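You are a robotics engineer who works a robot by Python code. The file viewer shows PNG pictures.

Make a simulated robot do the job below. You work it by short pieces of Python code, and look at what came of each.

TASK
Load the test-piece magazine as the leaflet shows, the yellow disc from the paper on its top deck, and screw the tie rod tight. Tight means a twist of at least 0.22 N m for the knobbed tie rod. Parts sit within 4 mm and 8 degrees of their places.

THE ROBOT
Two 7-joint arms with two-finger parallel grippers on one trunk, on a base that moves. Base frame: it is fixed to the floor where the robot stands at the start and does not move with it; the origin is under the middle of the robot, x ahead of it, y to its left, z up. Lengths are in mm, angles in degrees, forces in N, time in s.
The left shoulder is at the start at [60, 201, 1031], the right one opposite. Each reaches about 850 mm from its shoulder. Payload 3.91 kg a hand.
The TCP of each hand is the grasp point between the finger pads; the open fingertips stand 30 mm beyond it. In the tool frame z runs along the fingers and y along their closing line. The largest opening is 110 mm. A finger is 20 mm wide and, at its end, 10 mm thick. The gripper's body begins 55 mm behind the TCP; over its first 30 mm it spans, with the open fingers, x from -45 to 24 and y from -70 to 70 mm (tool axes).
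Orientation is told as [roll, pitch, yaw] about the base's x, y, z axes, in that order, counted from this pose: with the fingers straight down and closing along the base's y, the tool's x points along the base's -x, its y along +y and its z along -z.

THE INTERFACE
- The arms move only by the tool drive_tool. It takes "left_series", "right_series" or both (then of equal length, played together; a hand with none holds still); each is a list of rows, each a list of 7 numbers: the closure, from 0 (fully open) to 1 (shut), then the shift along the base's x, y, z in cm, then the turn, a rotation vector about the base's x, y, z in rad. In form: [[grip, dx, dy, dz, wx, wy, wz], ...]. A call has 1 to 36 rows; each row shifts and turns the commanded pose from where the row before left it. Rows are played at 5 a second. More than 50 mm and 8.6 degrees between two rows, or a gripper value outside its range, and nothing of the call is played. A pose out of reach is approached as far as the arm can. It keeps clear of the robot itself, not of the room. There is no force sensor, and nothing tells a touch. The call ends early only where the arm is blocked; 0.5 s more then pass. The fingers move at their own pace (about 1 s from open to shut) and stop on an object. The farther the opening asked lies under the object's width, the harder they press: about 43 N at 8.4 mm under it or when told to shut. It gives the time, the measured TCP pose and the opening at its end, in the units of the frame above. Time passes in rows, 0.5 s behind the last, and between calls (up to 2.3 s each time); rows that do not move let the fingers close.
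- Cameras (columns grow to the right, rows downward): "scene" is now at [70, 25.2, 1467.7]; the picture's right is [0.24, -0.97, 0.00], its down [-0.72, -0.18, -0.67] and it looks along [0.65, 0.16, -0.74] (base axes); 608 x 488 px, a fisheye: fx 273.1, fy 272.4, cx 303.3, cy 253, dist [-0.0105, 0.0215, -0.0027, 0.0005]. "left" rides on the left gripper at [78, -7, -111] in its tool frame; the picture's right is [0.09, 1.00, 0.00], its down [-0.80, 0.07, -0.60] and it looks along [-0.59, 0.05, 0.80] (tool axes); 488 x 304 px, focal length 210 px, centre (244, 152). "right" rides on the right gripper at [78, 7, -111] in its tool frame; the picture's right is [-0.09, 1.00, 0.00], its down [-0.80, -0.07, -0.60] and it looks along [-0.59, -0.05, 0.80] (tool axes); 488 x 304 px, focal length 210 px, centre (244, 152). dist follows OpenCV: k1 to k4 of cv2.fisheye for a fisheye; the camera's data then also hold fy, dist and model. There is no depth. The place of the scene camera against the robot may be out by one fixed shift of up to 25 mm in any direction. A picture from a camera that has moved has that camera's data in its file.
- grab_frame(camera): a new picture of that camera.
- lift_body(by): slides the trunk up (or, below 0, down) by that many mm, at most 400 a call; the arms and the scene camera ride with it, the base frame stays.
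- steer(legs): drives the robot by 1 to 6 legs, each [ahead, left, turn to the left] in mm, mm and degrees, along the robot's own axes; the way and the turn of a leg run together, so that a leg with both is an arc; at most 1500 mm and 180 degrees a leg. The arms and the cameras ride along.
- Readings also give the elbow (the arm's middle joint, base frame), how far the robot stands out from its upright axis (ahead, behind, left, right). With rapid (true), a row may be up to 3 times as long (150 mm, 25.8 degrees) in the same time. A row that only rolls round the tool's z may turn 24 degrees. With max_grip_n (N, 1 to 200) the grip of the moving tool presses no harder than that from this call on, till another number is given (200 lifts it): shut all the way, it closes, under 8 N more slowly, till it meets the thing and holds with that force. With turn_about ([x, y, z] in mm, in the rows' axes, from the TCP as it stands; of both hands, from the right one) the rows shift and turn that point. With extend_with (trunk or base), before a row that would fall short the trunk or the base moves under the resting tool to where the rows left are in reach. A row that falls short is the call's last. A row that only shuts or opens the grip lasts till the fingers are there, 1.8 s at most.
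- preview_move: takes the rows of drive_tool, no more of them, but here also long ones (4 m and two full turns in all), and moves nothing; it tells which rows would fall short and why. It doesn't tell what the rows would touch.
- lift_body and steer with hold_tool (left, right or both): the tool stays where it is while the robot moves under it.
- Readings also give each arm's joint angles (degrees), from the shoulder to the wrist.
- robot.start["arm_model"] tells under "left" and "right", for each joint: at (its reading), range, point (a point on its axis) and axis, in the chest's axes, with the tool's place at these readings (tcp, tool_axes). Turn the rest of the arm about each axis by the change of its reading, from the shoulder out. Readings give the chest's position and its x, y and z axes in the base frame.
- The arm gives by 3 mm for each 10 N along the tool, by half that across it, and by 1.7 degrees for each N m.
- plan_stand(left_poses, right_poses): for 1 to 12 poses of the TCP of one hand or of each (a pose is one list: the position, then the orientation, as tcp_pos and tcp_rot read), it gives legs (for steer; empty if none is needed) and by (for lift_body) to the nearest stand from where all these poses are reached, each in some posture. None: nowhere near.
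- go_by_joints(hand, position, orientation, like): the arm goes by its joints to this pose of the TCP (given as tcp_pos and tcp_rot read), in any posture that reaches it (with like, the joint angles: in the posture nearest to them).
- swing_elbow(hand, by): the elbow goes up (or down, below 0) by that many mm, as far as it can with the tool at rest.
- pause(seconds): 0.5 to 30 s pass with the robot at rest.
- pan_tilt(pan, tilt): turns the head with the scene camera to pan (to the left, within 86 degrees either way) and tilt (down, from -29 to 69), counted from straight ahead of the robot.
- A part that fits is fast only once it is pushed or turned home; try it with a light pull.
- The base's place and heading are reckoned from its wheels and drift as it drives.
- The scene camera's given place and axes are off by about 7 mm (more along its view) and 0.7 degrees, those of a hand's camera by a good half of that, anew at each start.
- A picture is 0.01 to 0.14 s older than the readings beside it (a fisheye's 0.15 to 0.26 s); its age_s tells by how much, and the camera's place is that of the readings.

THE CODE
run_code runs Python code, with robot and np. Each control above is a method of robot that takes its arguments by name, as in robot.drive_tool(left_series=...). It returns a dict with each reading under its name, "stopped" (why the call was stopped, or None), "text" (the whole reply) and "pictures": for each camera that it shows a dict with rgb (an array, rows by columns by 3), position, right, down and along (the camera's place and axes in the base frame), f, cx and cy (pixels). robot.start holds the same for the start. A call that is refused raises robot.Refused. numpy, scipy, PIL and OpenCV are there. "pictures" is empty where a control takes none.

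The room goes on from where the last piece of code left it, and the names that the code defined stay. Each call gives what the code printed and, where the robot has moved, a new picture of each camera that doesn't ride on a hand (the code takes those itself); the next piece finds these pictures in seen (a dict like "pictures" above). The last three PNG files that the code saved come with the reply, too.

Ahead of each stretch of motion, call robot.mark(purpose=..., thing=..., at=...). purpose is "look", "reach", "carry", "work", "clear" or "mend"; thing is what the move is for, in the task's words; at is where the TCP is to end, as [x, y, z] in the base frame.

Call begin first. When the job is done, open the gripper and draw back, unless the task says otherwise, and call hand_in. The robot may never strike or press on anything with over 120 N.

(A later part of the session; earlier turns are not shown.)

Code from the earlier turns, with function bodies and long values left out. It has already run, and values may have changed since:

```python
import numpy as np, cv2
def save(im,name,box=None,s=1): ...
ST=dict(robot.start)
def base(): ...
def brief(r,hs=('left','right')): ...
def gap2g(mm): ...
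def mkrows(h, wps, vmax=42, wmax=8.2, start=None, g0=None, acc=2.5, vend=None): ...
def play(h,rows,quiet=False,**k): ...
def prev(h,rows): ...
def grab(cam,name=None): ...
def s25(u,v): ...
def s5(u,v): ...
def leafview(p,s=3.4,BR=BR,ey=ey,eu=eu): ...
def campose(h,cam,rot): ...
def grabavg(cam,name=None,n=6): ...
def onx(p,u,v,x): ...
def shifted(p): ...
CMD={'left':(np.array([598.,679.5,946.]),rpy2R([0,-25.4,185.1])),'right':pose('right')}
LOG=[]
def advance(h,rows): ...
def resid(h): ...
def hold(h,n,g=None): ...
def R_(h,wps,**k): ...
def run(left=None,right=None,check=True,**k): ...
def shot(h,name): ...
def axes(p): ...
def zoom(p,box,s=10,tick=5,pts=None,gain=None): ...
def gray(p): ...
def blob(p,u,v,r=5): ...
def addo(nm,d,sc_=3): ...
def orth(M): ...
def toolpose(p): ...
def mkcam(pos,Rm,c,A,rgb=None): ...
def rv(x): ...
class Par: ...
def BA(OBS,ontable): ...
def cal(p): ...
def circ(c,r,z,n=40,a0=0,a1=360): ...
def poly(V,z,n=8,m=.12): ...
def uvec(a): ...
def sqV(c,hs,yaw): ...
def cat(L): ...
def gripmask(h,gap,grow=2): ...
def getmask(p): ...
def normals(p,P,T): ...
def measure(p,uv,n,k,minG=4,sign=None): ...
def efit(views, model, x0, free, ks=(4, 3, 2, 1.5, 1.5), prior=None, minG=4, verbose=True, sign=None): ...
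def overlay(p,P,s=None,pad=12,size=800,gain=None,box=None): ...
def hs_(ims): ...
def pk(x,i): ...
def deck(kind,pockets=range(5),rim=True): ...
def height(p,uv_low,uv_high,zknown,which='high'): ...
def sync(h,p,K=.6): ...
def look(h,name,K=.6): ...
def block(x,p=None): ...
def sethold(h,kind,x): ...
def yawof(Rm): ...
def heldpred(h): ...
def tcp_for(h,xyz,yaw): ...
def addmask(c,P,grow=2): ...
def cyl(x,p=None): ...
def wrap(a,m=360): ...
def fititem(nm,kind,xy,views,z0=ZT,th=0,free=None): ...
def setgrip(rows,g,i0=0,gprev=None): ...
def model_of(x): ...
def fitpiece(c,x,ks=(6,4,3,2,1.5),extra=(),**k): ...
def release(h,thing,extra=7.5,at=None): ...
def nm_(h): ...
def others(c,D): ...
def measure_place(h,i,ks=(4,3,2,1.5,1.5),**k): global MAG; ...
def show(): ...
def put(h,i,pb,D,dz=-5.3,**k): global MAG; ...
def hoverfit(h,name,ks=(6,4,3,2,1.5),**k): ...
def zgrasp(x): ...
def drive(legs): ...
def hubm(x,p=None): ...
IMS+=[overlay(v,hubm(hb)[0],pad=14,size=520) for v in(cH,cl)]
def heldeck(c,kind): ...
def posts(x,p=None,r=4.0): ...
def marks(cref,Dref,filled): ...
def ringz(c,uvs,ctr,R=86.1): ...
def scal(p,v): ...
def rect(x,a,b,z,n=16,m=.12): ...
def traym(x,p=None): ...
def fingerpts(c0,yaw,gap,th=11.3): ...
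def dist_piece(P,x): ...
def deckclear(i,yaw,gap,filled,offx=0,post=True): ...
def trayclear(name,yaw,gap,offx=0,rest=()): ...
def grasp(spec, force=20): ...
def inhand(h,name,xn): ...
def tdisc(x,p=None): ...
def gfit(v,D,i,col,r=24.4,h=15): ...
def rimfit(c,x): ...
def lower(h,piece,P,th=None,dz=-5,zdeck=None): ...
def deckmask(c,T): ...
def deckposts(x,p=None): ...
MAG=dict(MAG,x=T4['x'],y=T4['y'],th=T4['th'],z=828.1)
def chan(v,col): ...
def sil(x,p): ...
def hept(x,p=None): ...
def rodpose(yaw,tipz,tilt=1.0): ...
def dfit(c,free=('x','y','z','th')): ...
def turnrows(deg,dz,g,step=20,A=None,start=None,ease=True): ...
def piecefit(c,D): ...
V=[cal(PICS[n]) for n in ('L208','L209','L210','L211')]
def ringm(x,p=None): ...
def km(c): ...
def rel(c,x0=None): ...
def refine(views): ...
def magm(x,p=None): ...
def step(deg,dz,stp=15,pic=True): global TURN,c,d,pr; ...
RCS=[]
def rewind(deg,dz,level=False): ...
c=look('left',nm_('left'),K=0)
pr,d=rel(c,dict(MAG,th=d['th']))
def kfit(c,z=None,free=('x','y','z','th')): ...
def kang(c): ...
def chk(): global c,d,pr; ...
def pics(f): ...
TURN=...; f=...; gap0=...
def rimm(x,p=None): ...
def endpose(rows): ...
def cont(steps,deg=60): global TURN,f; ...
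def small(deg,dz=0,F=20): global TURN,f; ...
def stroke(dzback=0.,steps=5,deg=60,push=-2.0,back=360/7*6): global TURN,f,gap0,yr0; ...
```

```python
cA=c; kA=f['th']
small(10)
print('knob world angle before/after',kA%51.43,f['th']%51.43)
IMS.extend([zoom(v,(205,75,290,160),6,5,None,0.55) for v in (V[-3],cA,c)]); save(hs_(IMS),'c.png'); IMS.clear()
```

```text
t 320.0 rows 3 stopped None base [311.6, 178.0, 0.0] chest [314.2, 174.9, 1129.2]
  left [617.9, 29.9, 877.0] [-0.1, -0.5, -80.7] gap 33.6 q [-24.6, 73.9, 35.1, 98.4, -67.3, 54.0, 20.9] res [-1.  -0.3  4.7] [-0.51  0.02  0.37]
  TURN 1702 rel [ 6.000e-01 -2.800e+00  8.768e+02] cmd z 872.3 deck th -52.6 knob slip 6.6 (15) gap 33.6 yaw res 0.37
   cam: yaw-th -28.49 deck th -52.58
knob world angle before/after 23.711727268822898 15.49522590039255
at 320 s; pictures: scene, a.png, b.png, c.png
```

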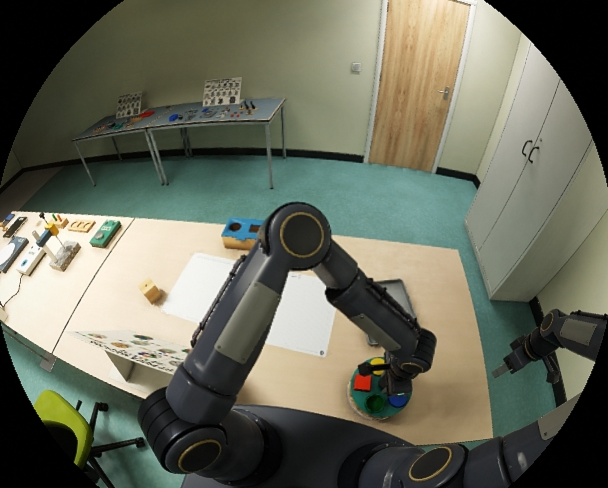

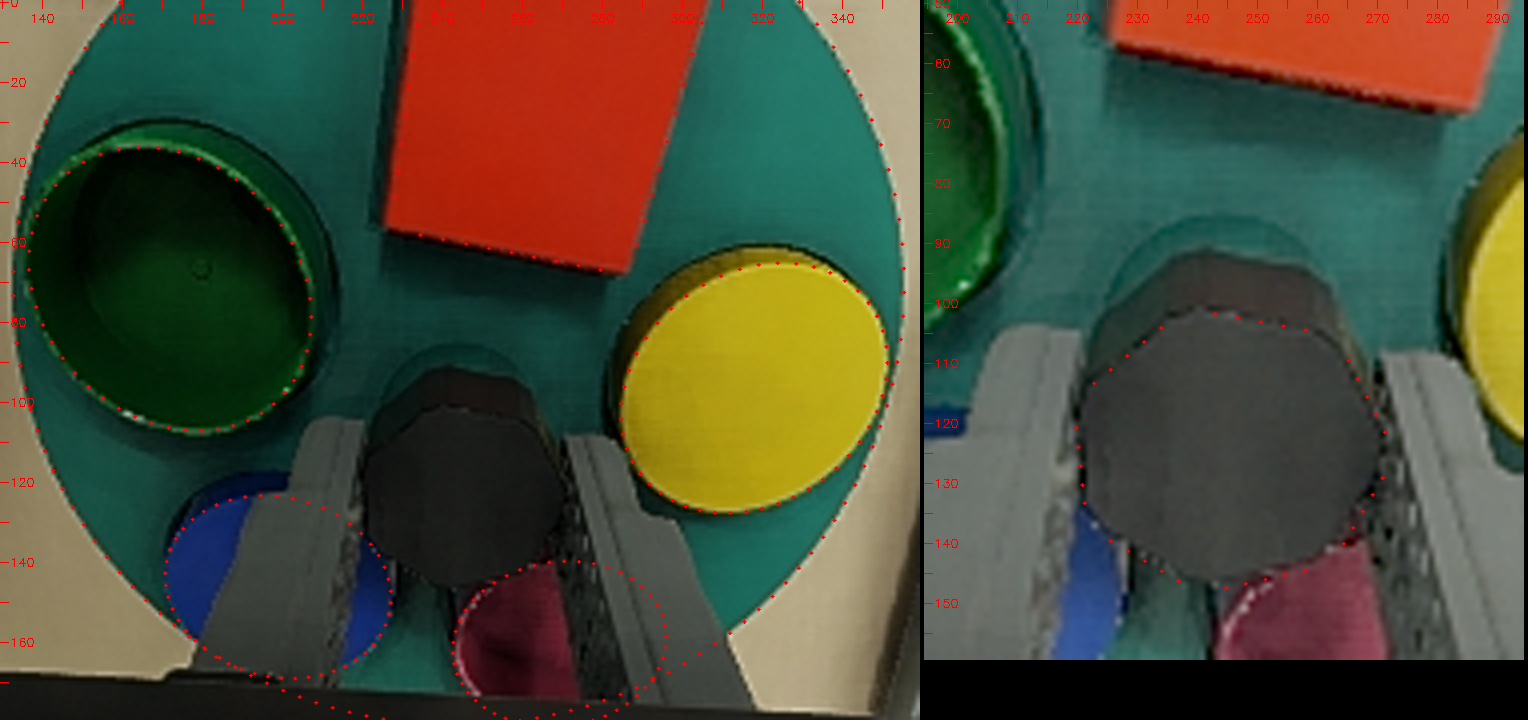

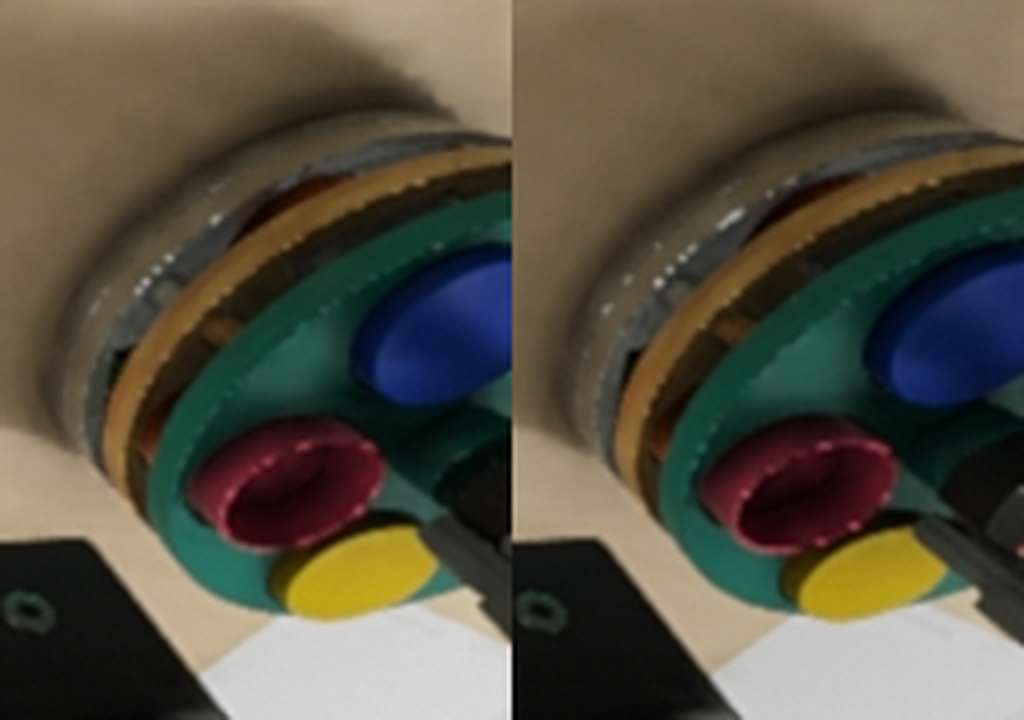

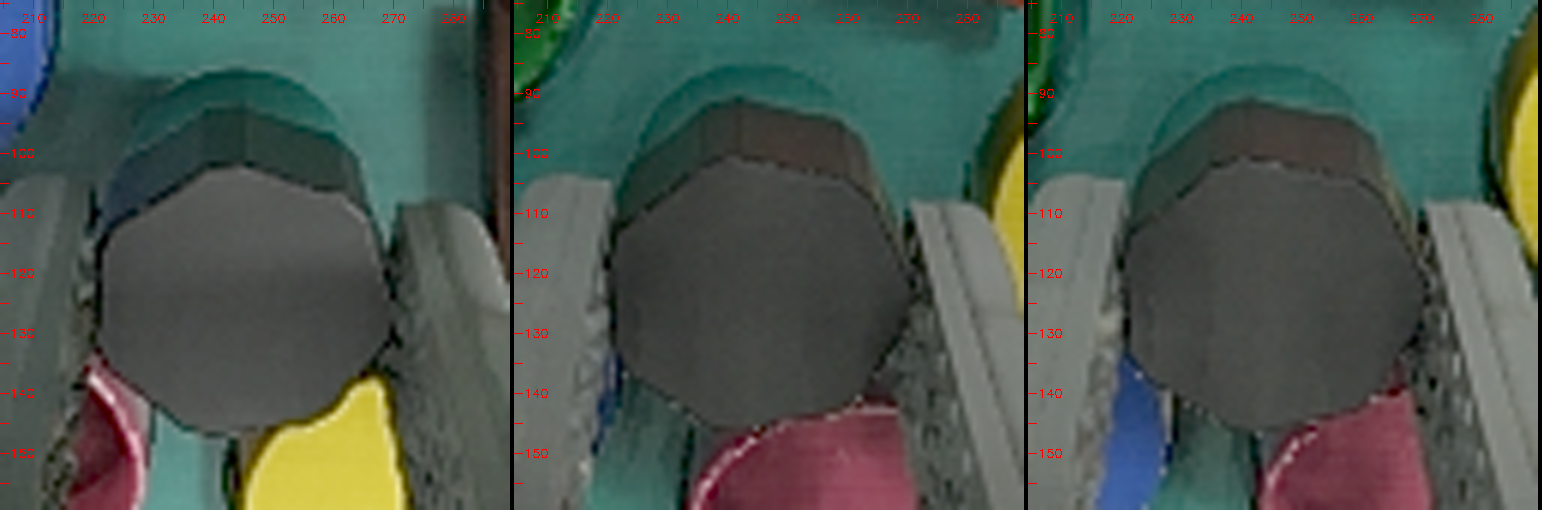

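```python
def gam(im,g=.6): return (255*(im/255.)**g).astype(np.uint8)
ims=[cv2.resize(gam(RCS[i][55:200,370:488]),None,fx=4,fy=4,interpolation=cv2.INTER_CUBIC) for i in (-3,-2,-1)]
save(np.hstack(ims),'a.png')
def ecc(a,b,box,mode=cv2.MOTION_EUCLIDEAN,mask=None):
    A=cv2.cvtColor(a,cv2.COLOR_RGB2GRAY).astype(np.float32); B=cv2.cvtColor(b,cv2.COLOR_RGB2GRAY).astype(np.float32)
    x0,y0,x1,y1=box; M=np.array([[1,0,x0],[0,1,y0]],np.float32)
    cc,M=cv2.findTransformECC(A[y0:y1,x0:x1].copy(),B,M,mode,(3,200,1e-6),None,3)
    ctr=np.array([(x1-x0)/2,(y1-y0)/2,1]); return round(cc,3),(M@ctr-[x0+ctr[0],y0+ctr[1]]).round(2),round(float(np.degrees(np.arctan2(M[1,0],M[0,0]))),2)
for nm,box in (('pink',(405,140,458,180)),('lower decks',(385,80,450,135)),('table edge',(170,10,215,110))):
    print(nm,[ecc(RCS[-3],RCS[i],box,cv2.MOTION_TRANSLATION) for i in(-2,-1)])
print('knob',ecc(cA['rgb'],c['rgb'],(224,90,268,140)))
print([ (round(t,1),np.round(e[1][2],2)) for t,h,e in LOG[-24:]])
```

```text
pink [(0.984, array([-0.05,  0.04]), 0.0), (0.982, array([0.12, 0.26]), 0.0)]
lower decks [(0.907, array([ 0.2 , -0.24]), 0.0), (0.907, array([ 0.61, -0.23]), 0.0)]
table edge [(0.995, array([-0.01,  0.1 ]), 0.0), (0.994, array([0.04, 0.46]), 0.0)]
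knob (0.966, array([-0.04,  0.05]), -0.46)
[(266.7, np.float64(0.06)), (268.1, np.float64(0.06)), (269.4, np.float64(-0.04)), (270.7, np.float64(-0.14)), (272.1, np.float64(-0.14)), (278.7, np.float64(-0.21)), (280.1, np.float64(-0.21)), (281.5, np.float64(-0.31)), (282.8, np.float64(-0.41)), (284.2, np.float64(-0.41)), (290.9, np.float64(-0.28)), (292.3, np.float64(-0.18)), (293.7, np.float64(-0.08)), (295.0, np.float64(-0.08)), (296.3, np.float64(-0.18)), (303.4, np.float64(-0.26)), (304.9, np.float64(-0.26)), (306.4, np.float64(-0.16)), (307.9, np.float64(-0.26)), (309.4, np.float64(0.04)), (310.4, np.float64(-0.16)), (317.7, np.float64(-0.13)), (319.1, np.float64(0.57)), (320.0, np.float64(0.37))]
at 320 s; pictures: a.png
```

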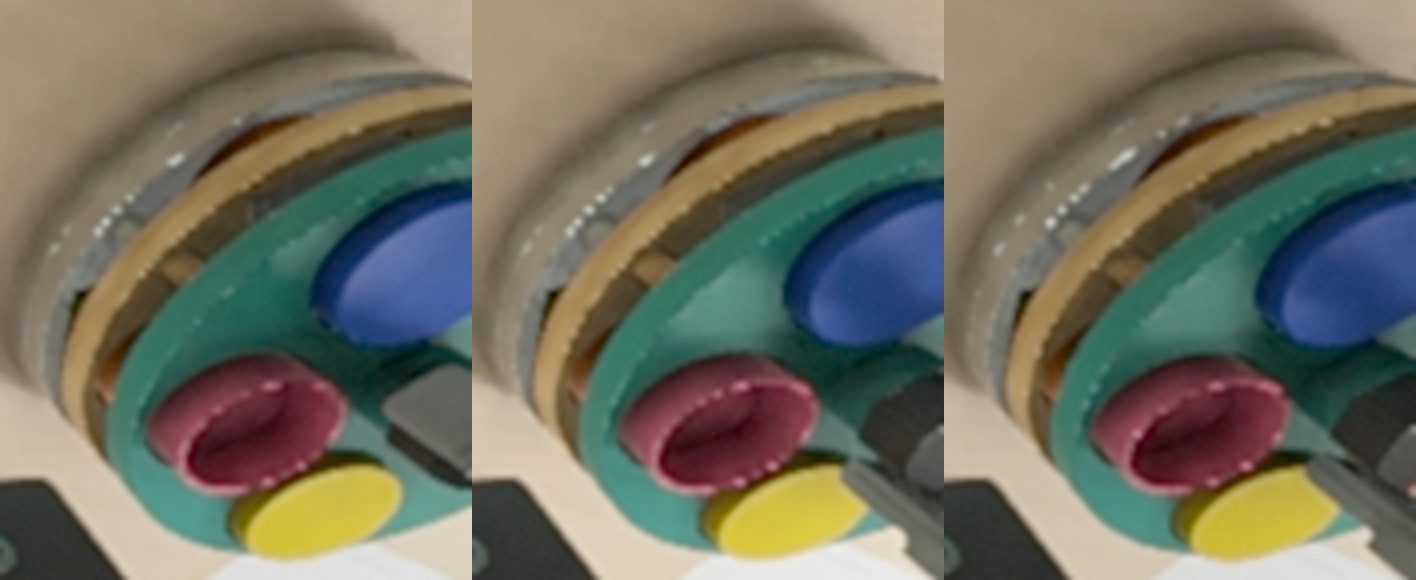

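```python
cB=c; kB=f['th']
small(20)
print('knob world angle before/after',kB%51.43,f['th']%51.43)
print('knob',ecc(cB['rgb'],c['rgb'],(224,90,268,140)))
for nm,box in (('pink',(405,140,458,180)),('lower decks',(385,80,450,135)),('table edge',(170,10,215,110))):
    print(nm,[ecc(RCS[-4],RCS[i],box,cv2.MOTION_TRANSLATION) for i in(-2,-1)])
IMS.extend([zoom(v,(205,75,290,160),6,5,None,0.55) for v in (cA,cB,c)]); save(hs_(IMS),'c.png'); IMS.clear()
```

```text
t 321.1 rows 4 stopped None base [311.6, 178.1, 0.0] chest [314.2, 174.9, 1126.5]
  left [617.6, 29.4, 876.4] [-0.3, -0.3, -100.6] gap 34.1 q [-22.8, 75.3, 38.0, 98.3, -69.5, 56.6, 1.9] res [-1.  -0.7  4.1] [-0.24  0.35  0.47]
  TURN 1722 rel [-2.000e-01 -2.700e+00  8.768e+02] cmd z 872.3 deck th -52.8 knob slip 7.8 (21) gap 34.1 yaw res 0.47
   cam: yaw-th -48.3 deck th -52.78
knob world angle before/after 15.49522590039255 48.19787019617176
knob (0.764, array([0.92, 0.81]), 1.0)
pink [(0.982, array([0.12, 0.26]), 0.0), (0.985, array([-0.07,  0.12]), 0.0)]
lower decks [(0.907, array([ 0.61, -0.23]), 0.0), (0.933, array([ 0.24, -0.16]), 0.0)]
table edge [(0.994, array([0.04, 0.46]), 0.0), (0.992, array([0.02, 0.23]), 0.0)]
at 321 s; pictures: scene, a.png, b.png, c.png
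```

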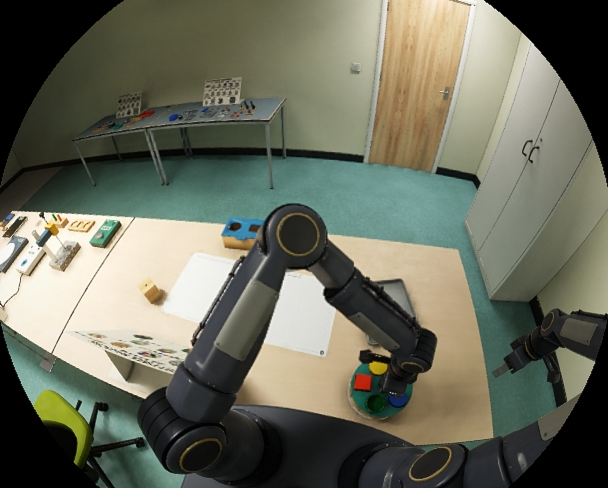

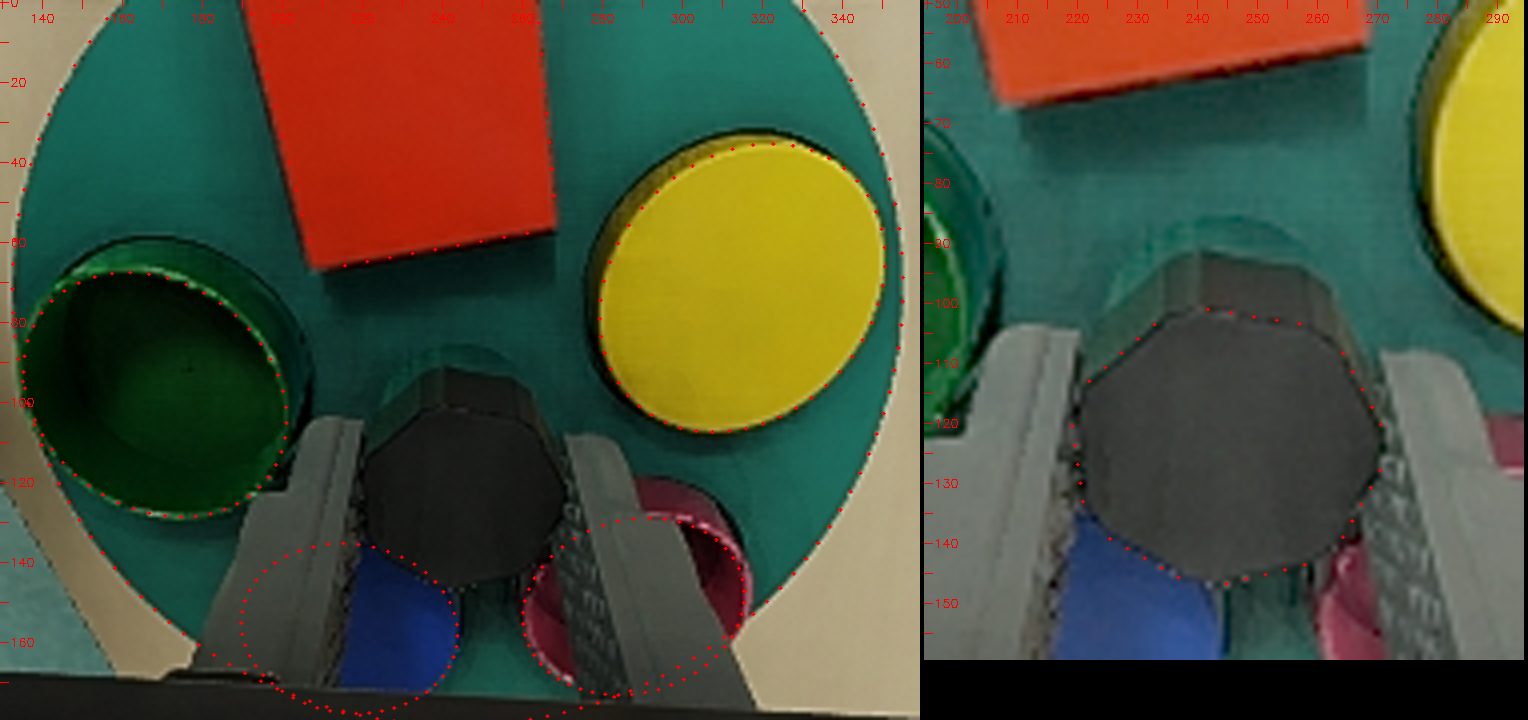

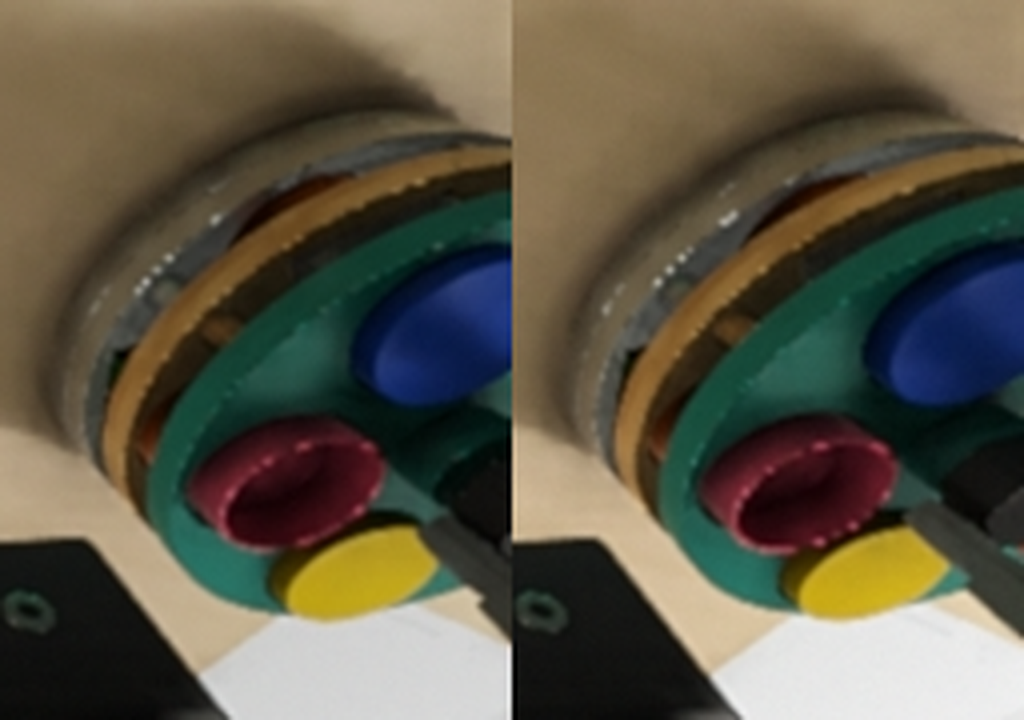

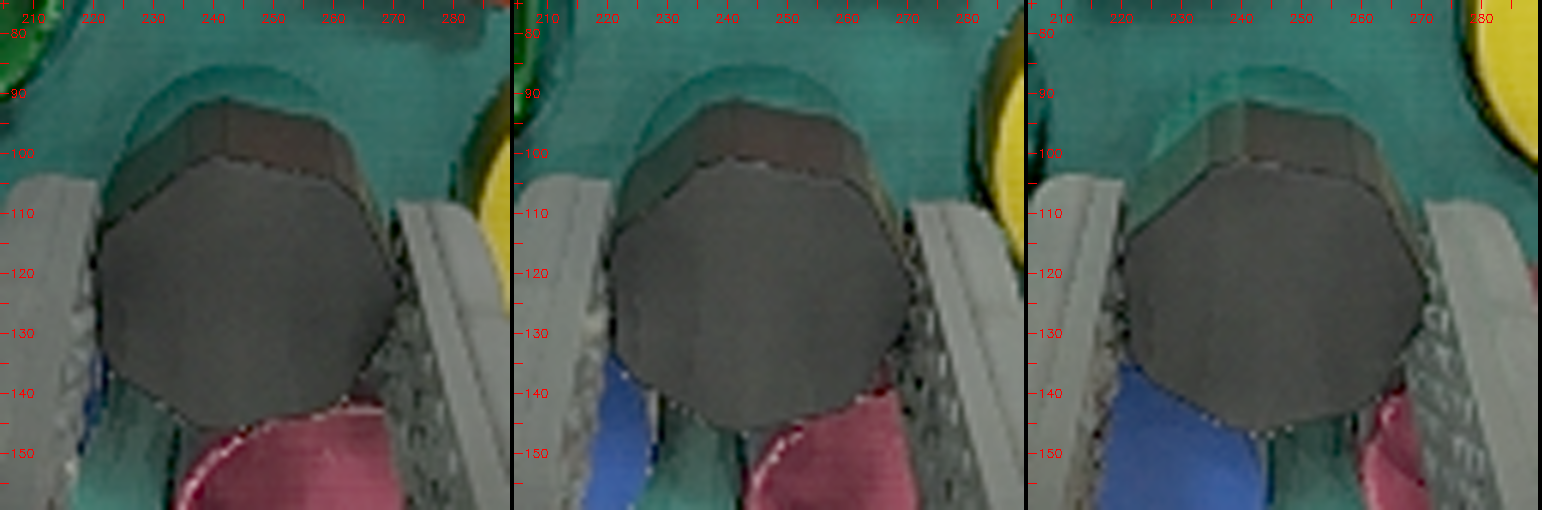

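```python
cC=c; dC=dict(d); qC=ST['left_joint angles']; yC=ST['left_tcp_rot'][2]; kC=f['th']
robot.mark(purpose='clear',thing='tie rod',at=[618,30,960])
g=gap2g(52)
run(left=[[1,0,0,.25,0,0,0],[g,0,0,0,0,0,0]])
ka,f,yr=chk()
print('yaw reading',yC,'->',ST['left_tcp_rot'][2],'deck th',round(dC['th'],2),'->',round(d['th'],2),'knob',kC%51.43,f['th']%51.43)
print(qC,ST['left_joint angles'])
pics(f)
```

```text
t 322.3 rows 2 stopped None base [311.7, 178.1, 0.0] chest [314.7, 175.1, 1126.5]
  left [618.0, 30.9, 878.0] [0.1, -0.1, -101.3] gap 51.9 q [-23.0, 74.9, 37.8, 98.7, -69.7, 56.7, 1.7] res [-0.6  0.8  3.2] [-0.12 -0.08 -0.23]
  TURN 1722 rel [  0.9  -0.9 878.1] cmd z 874.8 deck th -51.8 knob slip 7.5 (23) gap 51.9 yaw res -0.23
yaw reading -100.6 -> -101.3 deck th -52.78 -> -51.78 knob 48.19787019617176 47.876993491687934
[-22.8, 75.3, 38.0, 98.3, -69.5, 56.6, 1.9] [-23.0, 74.9, 37.8, 98.7, -69.7, 56.7, 1.7]
at 322 s; pictures: scene, a.png, b.png
```

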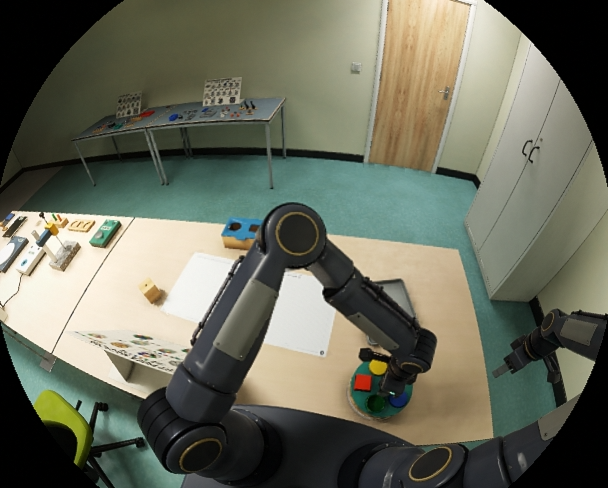

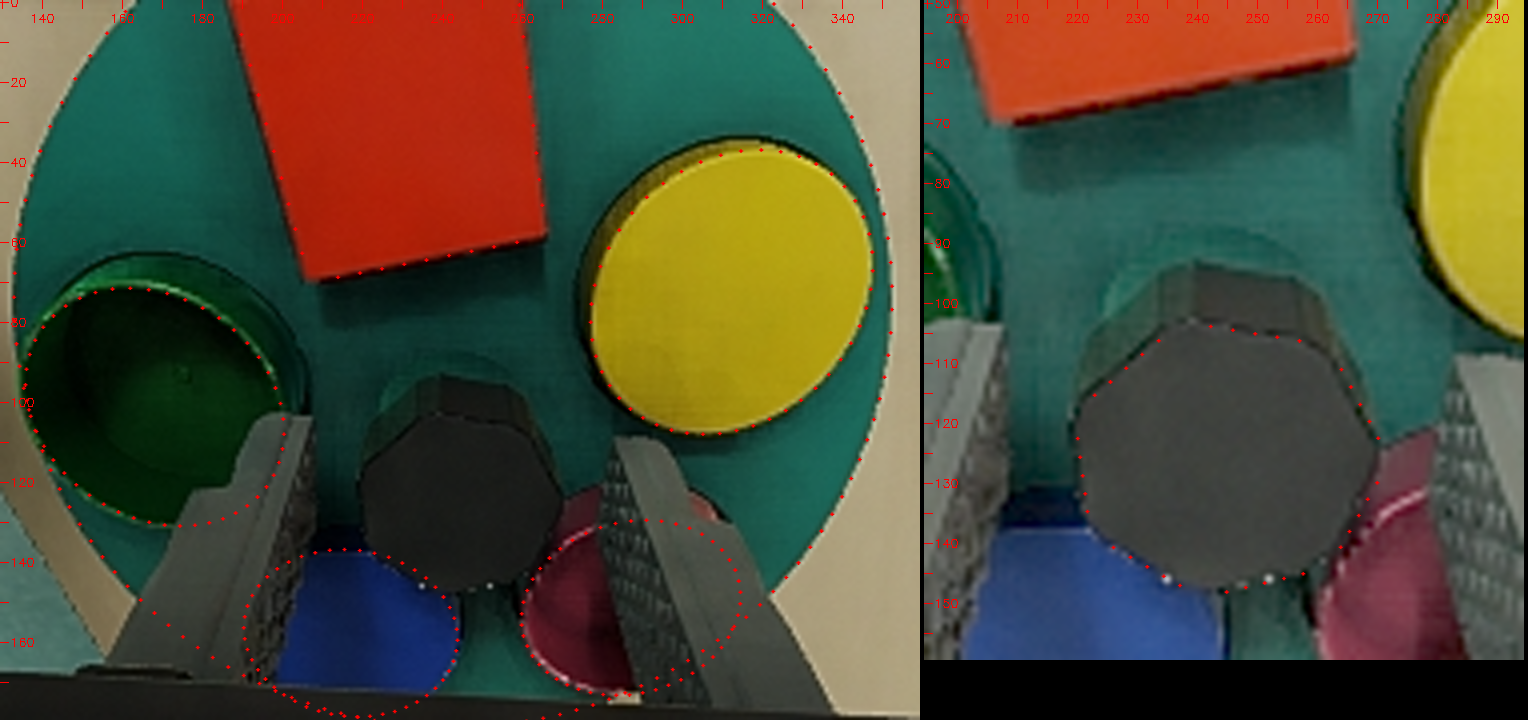

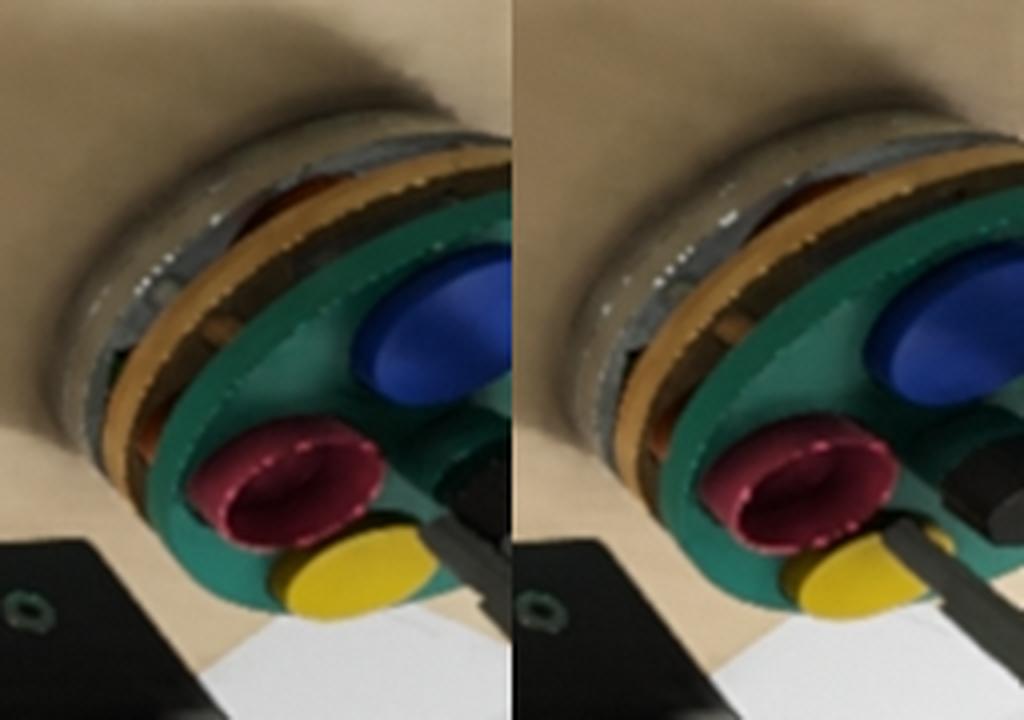

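```python
pos,Rm=CMD['left']
robot.mark(purpose='clear',thing='tie rod',at=[630,110,1000])
rows=R_('left',[(pos+[0,0,55],Rm),([630,110,1000],Rm)])
run(left=rows)
c=look('left',nm_('left'))
g=robot.grab_frame(camera='right')['pictures']['right']['rgb']
s=robot.grab_frame(camera='scene')['pictures']['scene']['rgb']
save(c['rgb'],'a.png',s=3)
save(np.hstack([cv2.resize(gam(g[50:210,360:488]),None,fx=5,fy=5,interpolation=cv2.INTER_CUBIC),cv2.resize(gam(s[345:425,340:420],.8),None,fx=10,fy=10,interpolation=cv2.INTER_CUBIC)]),'b.png')
save(s,'c.png',box=(60,190,500,450),s=3)
d=efit([c],magm,MAG,['x','y','z','th'],ks=(5,3,2,1.2,1.2))
```

```text
t 324.0 rows 7 stopped None base [311.6, 178.0, 0.0] chest [314.8, 175.9, 1128.6]
  left [631.0, 110.6, 1002.9] [0.1, -0.1, -101.3] gap 51.9 q [-11.0, 53.5, 49.1, 109.4, -56.7, 65.8, -8.7] res [1.  0.6 2.9] [-0.12 -0.08 -0.23]
x=617.4(0.1) y=31.3(0.1) z=826.0(0.3) th=-51.5(0.1) | n [214] med 0.17
at 324 s; pictures: scene, a.png, b.png, c.png
```

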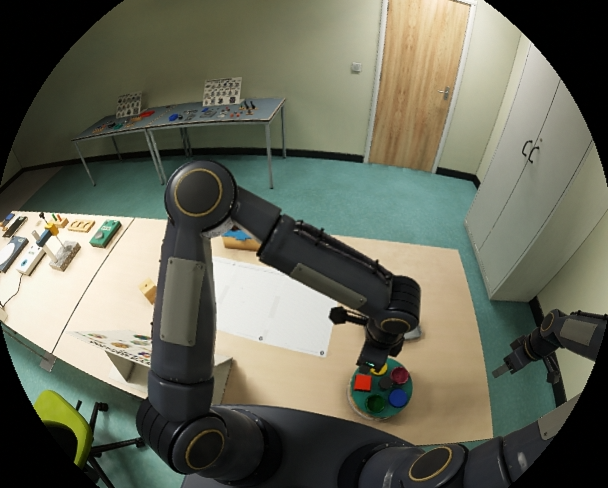

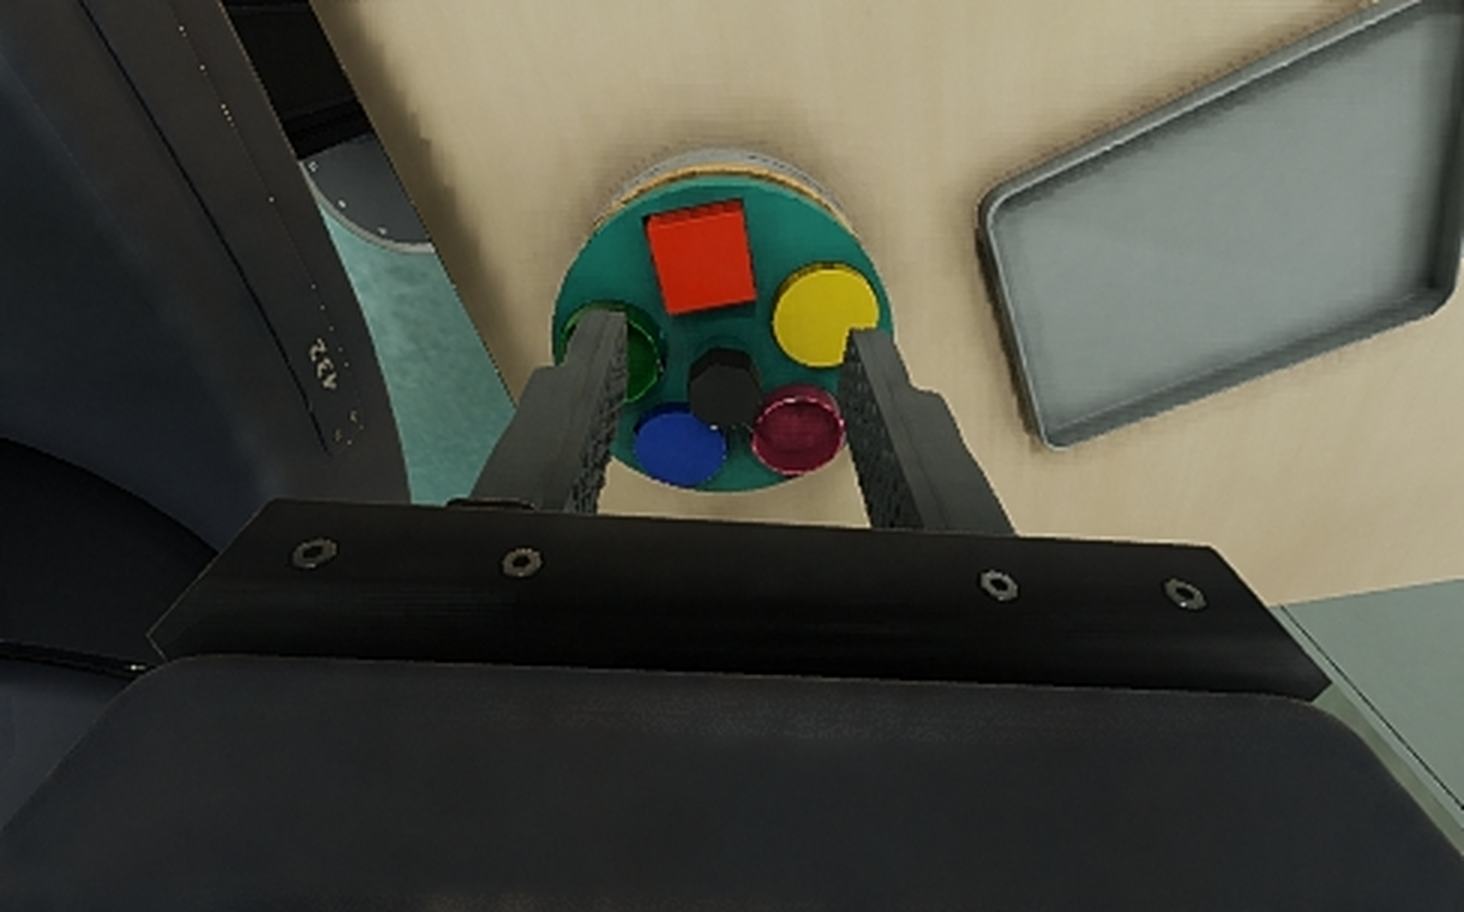

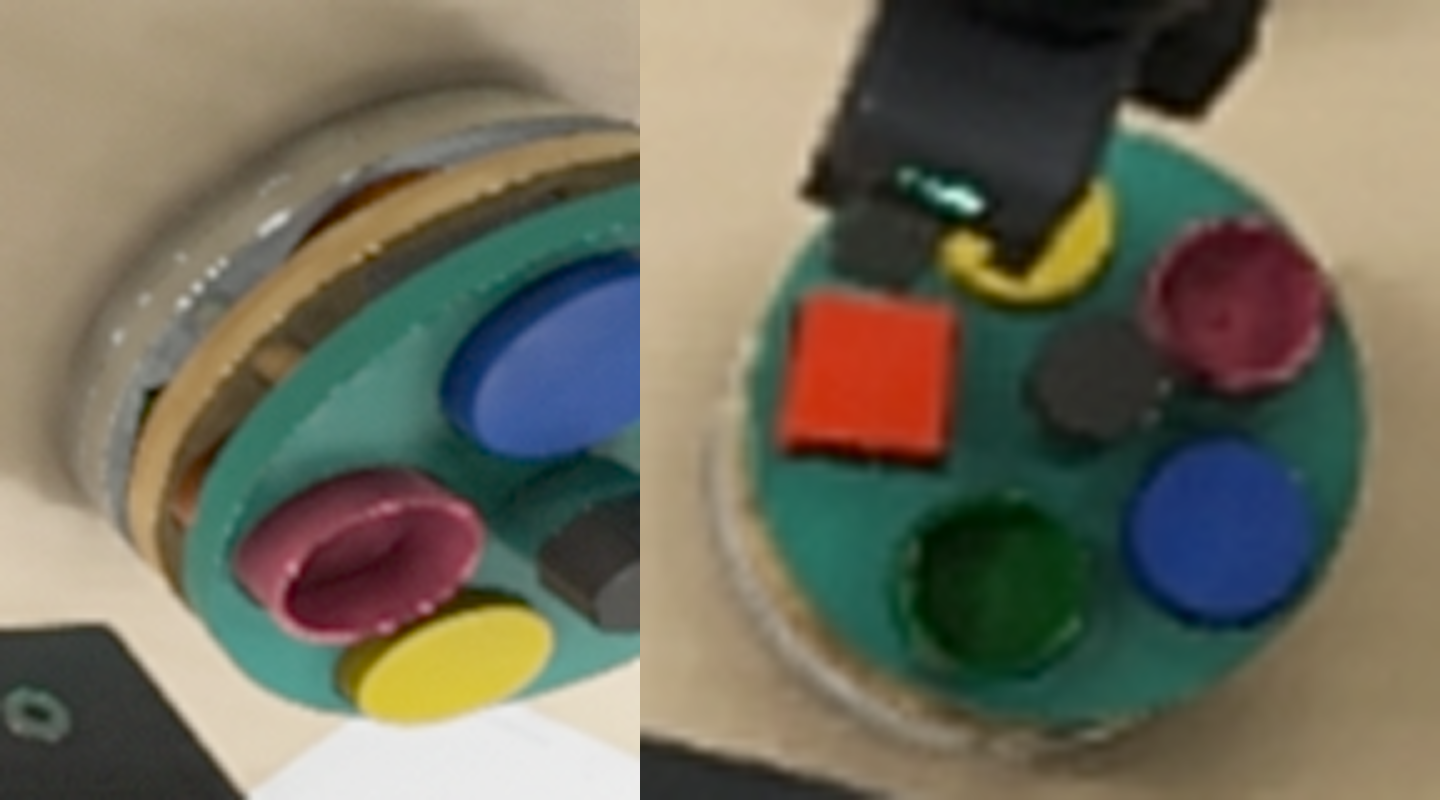

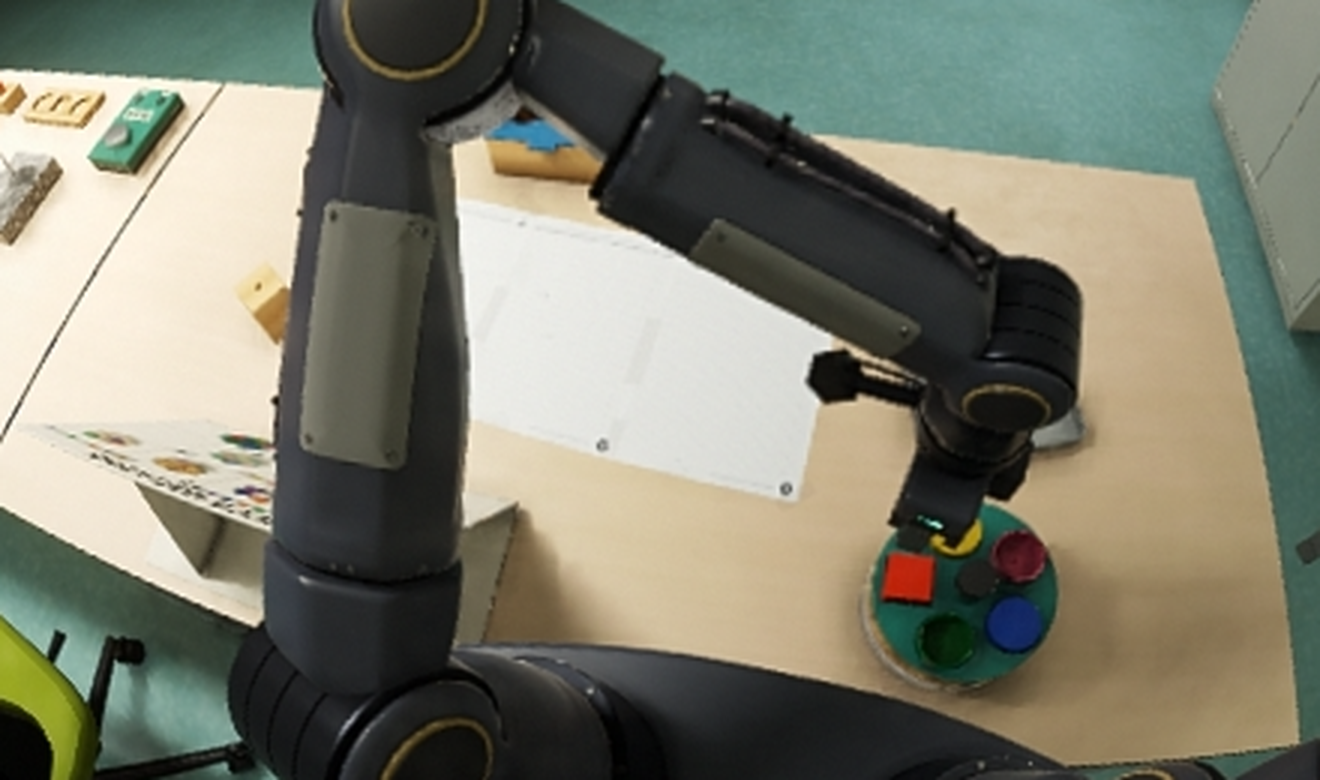

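Request:
hand_in()

```text
Handed in.
```

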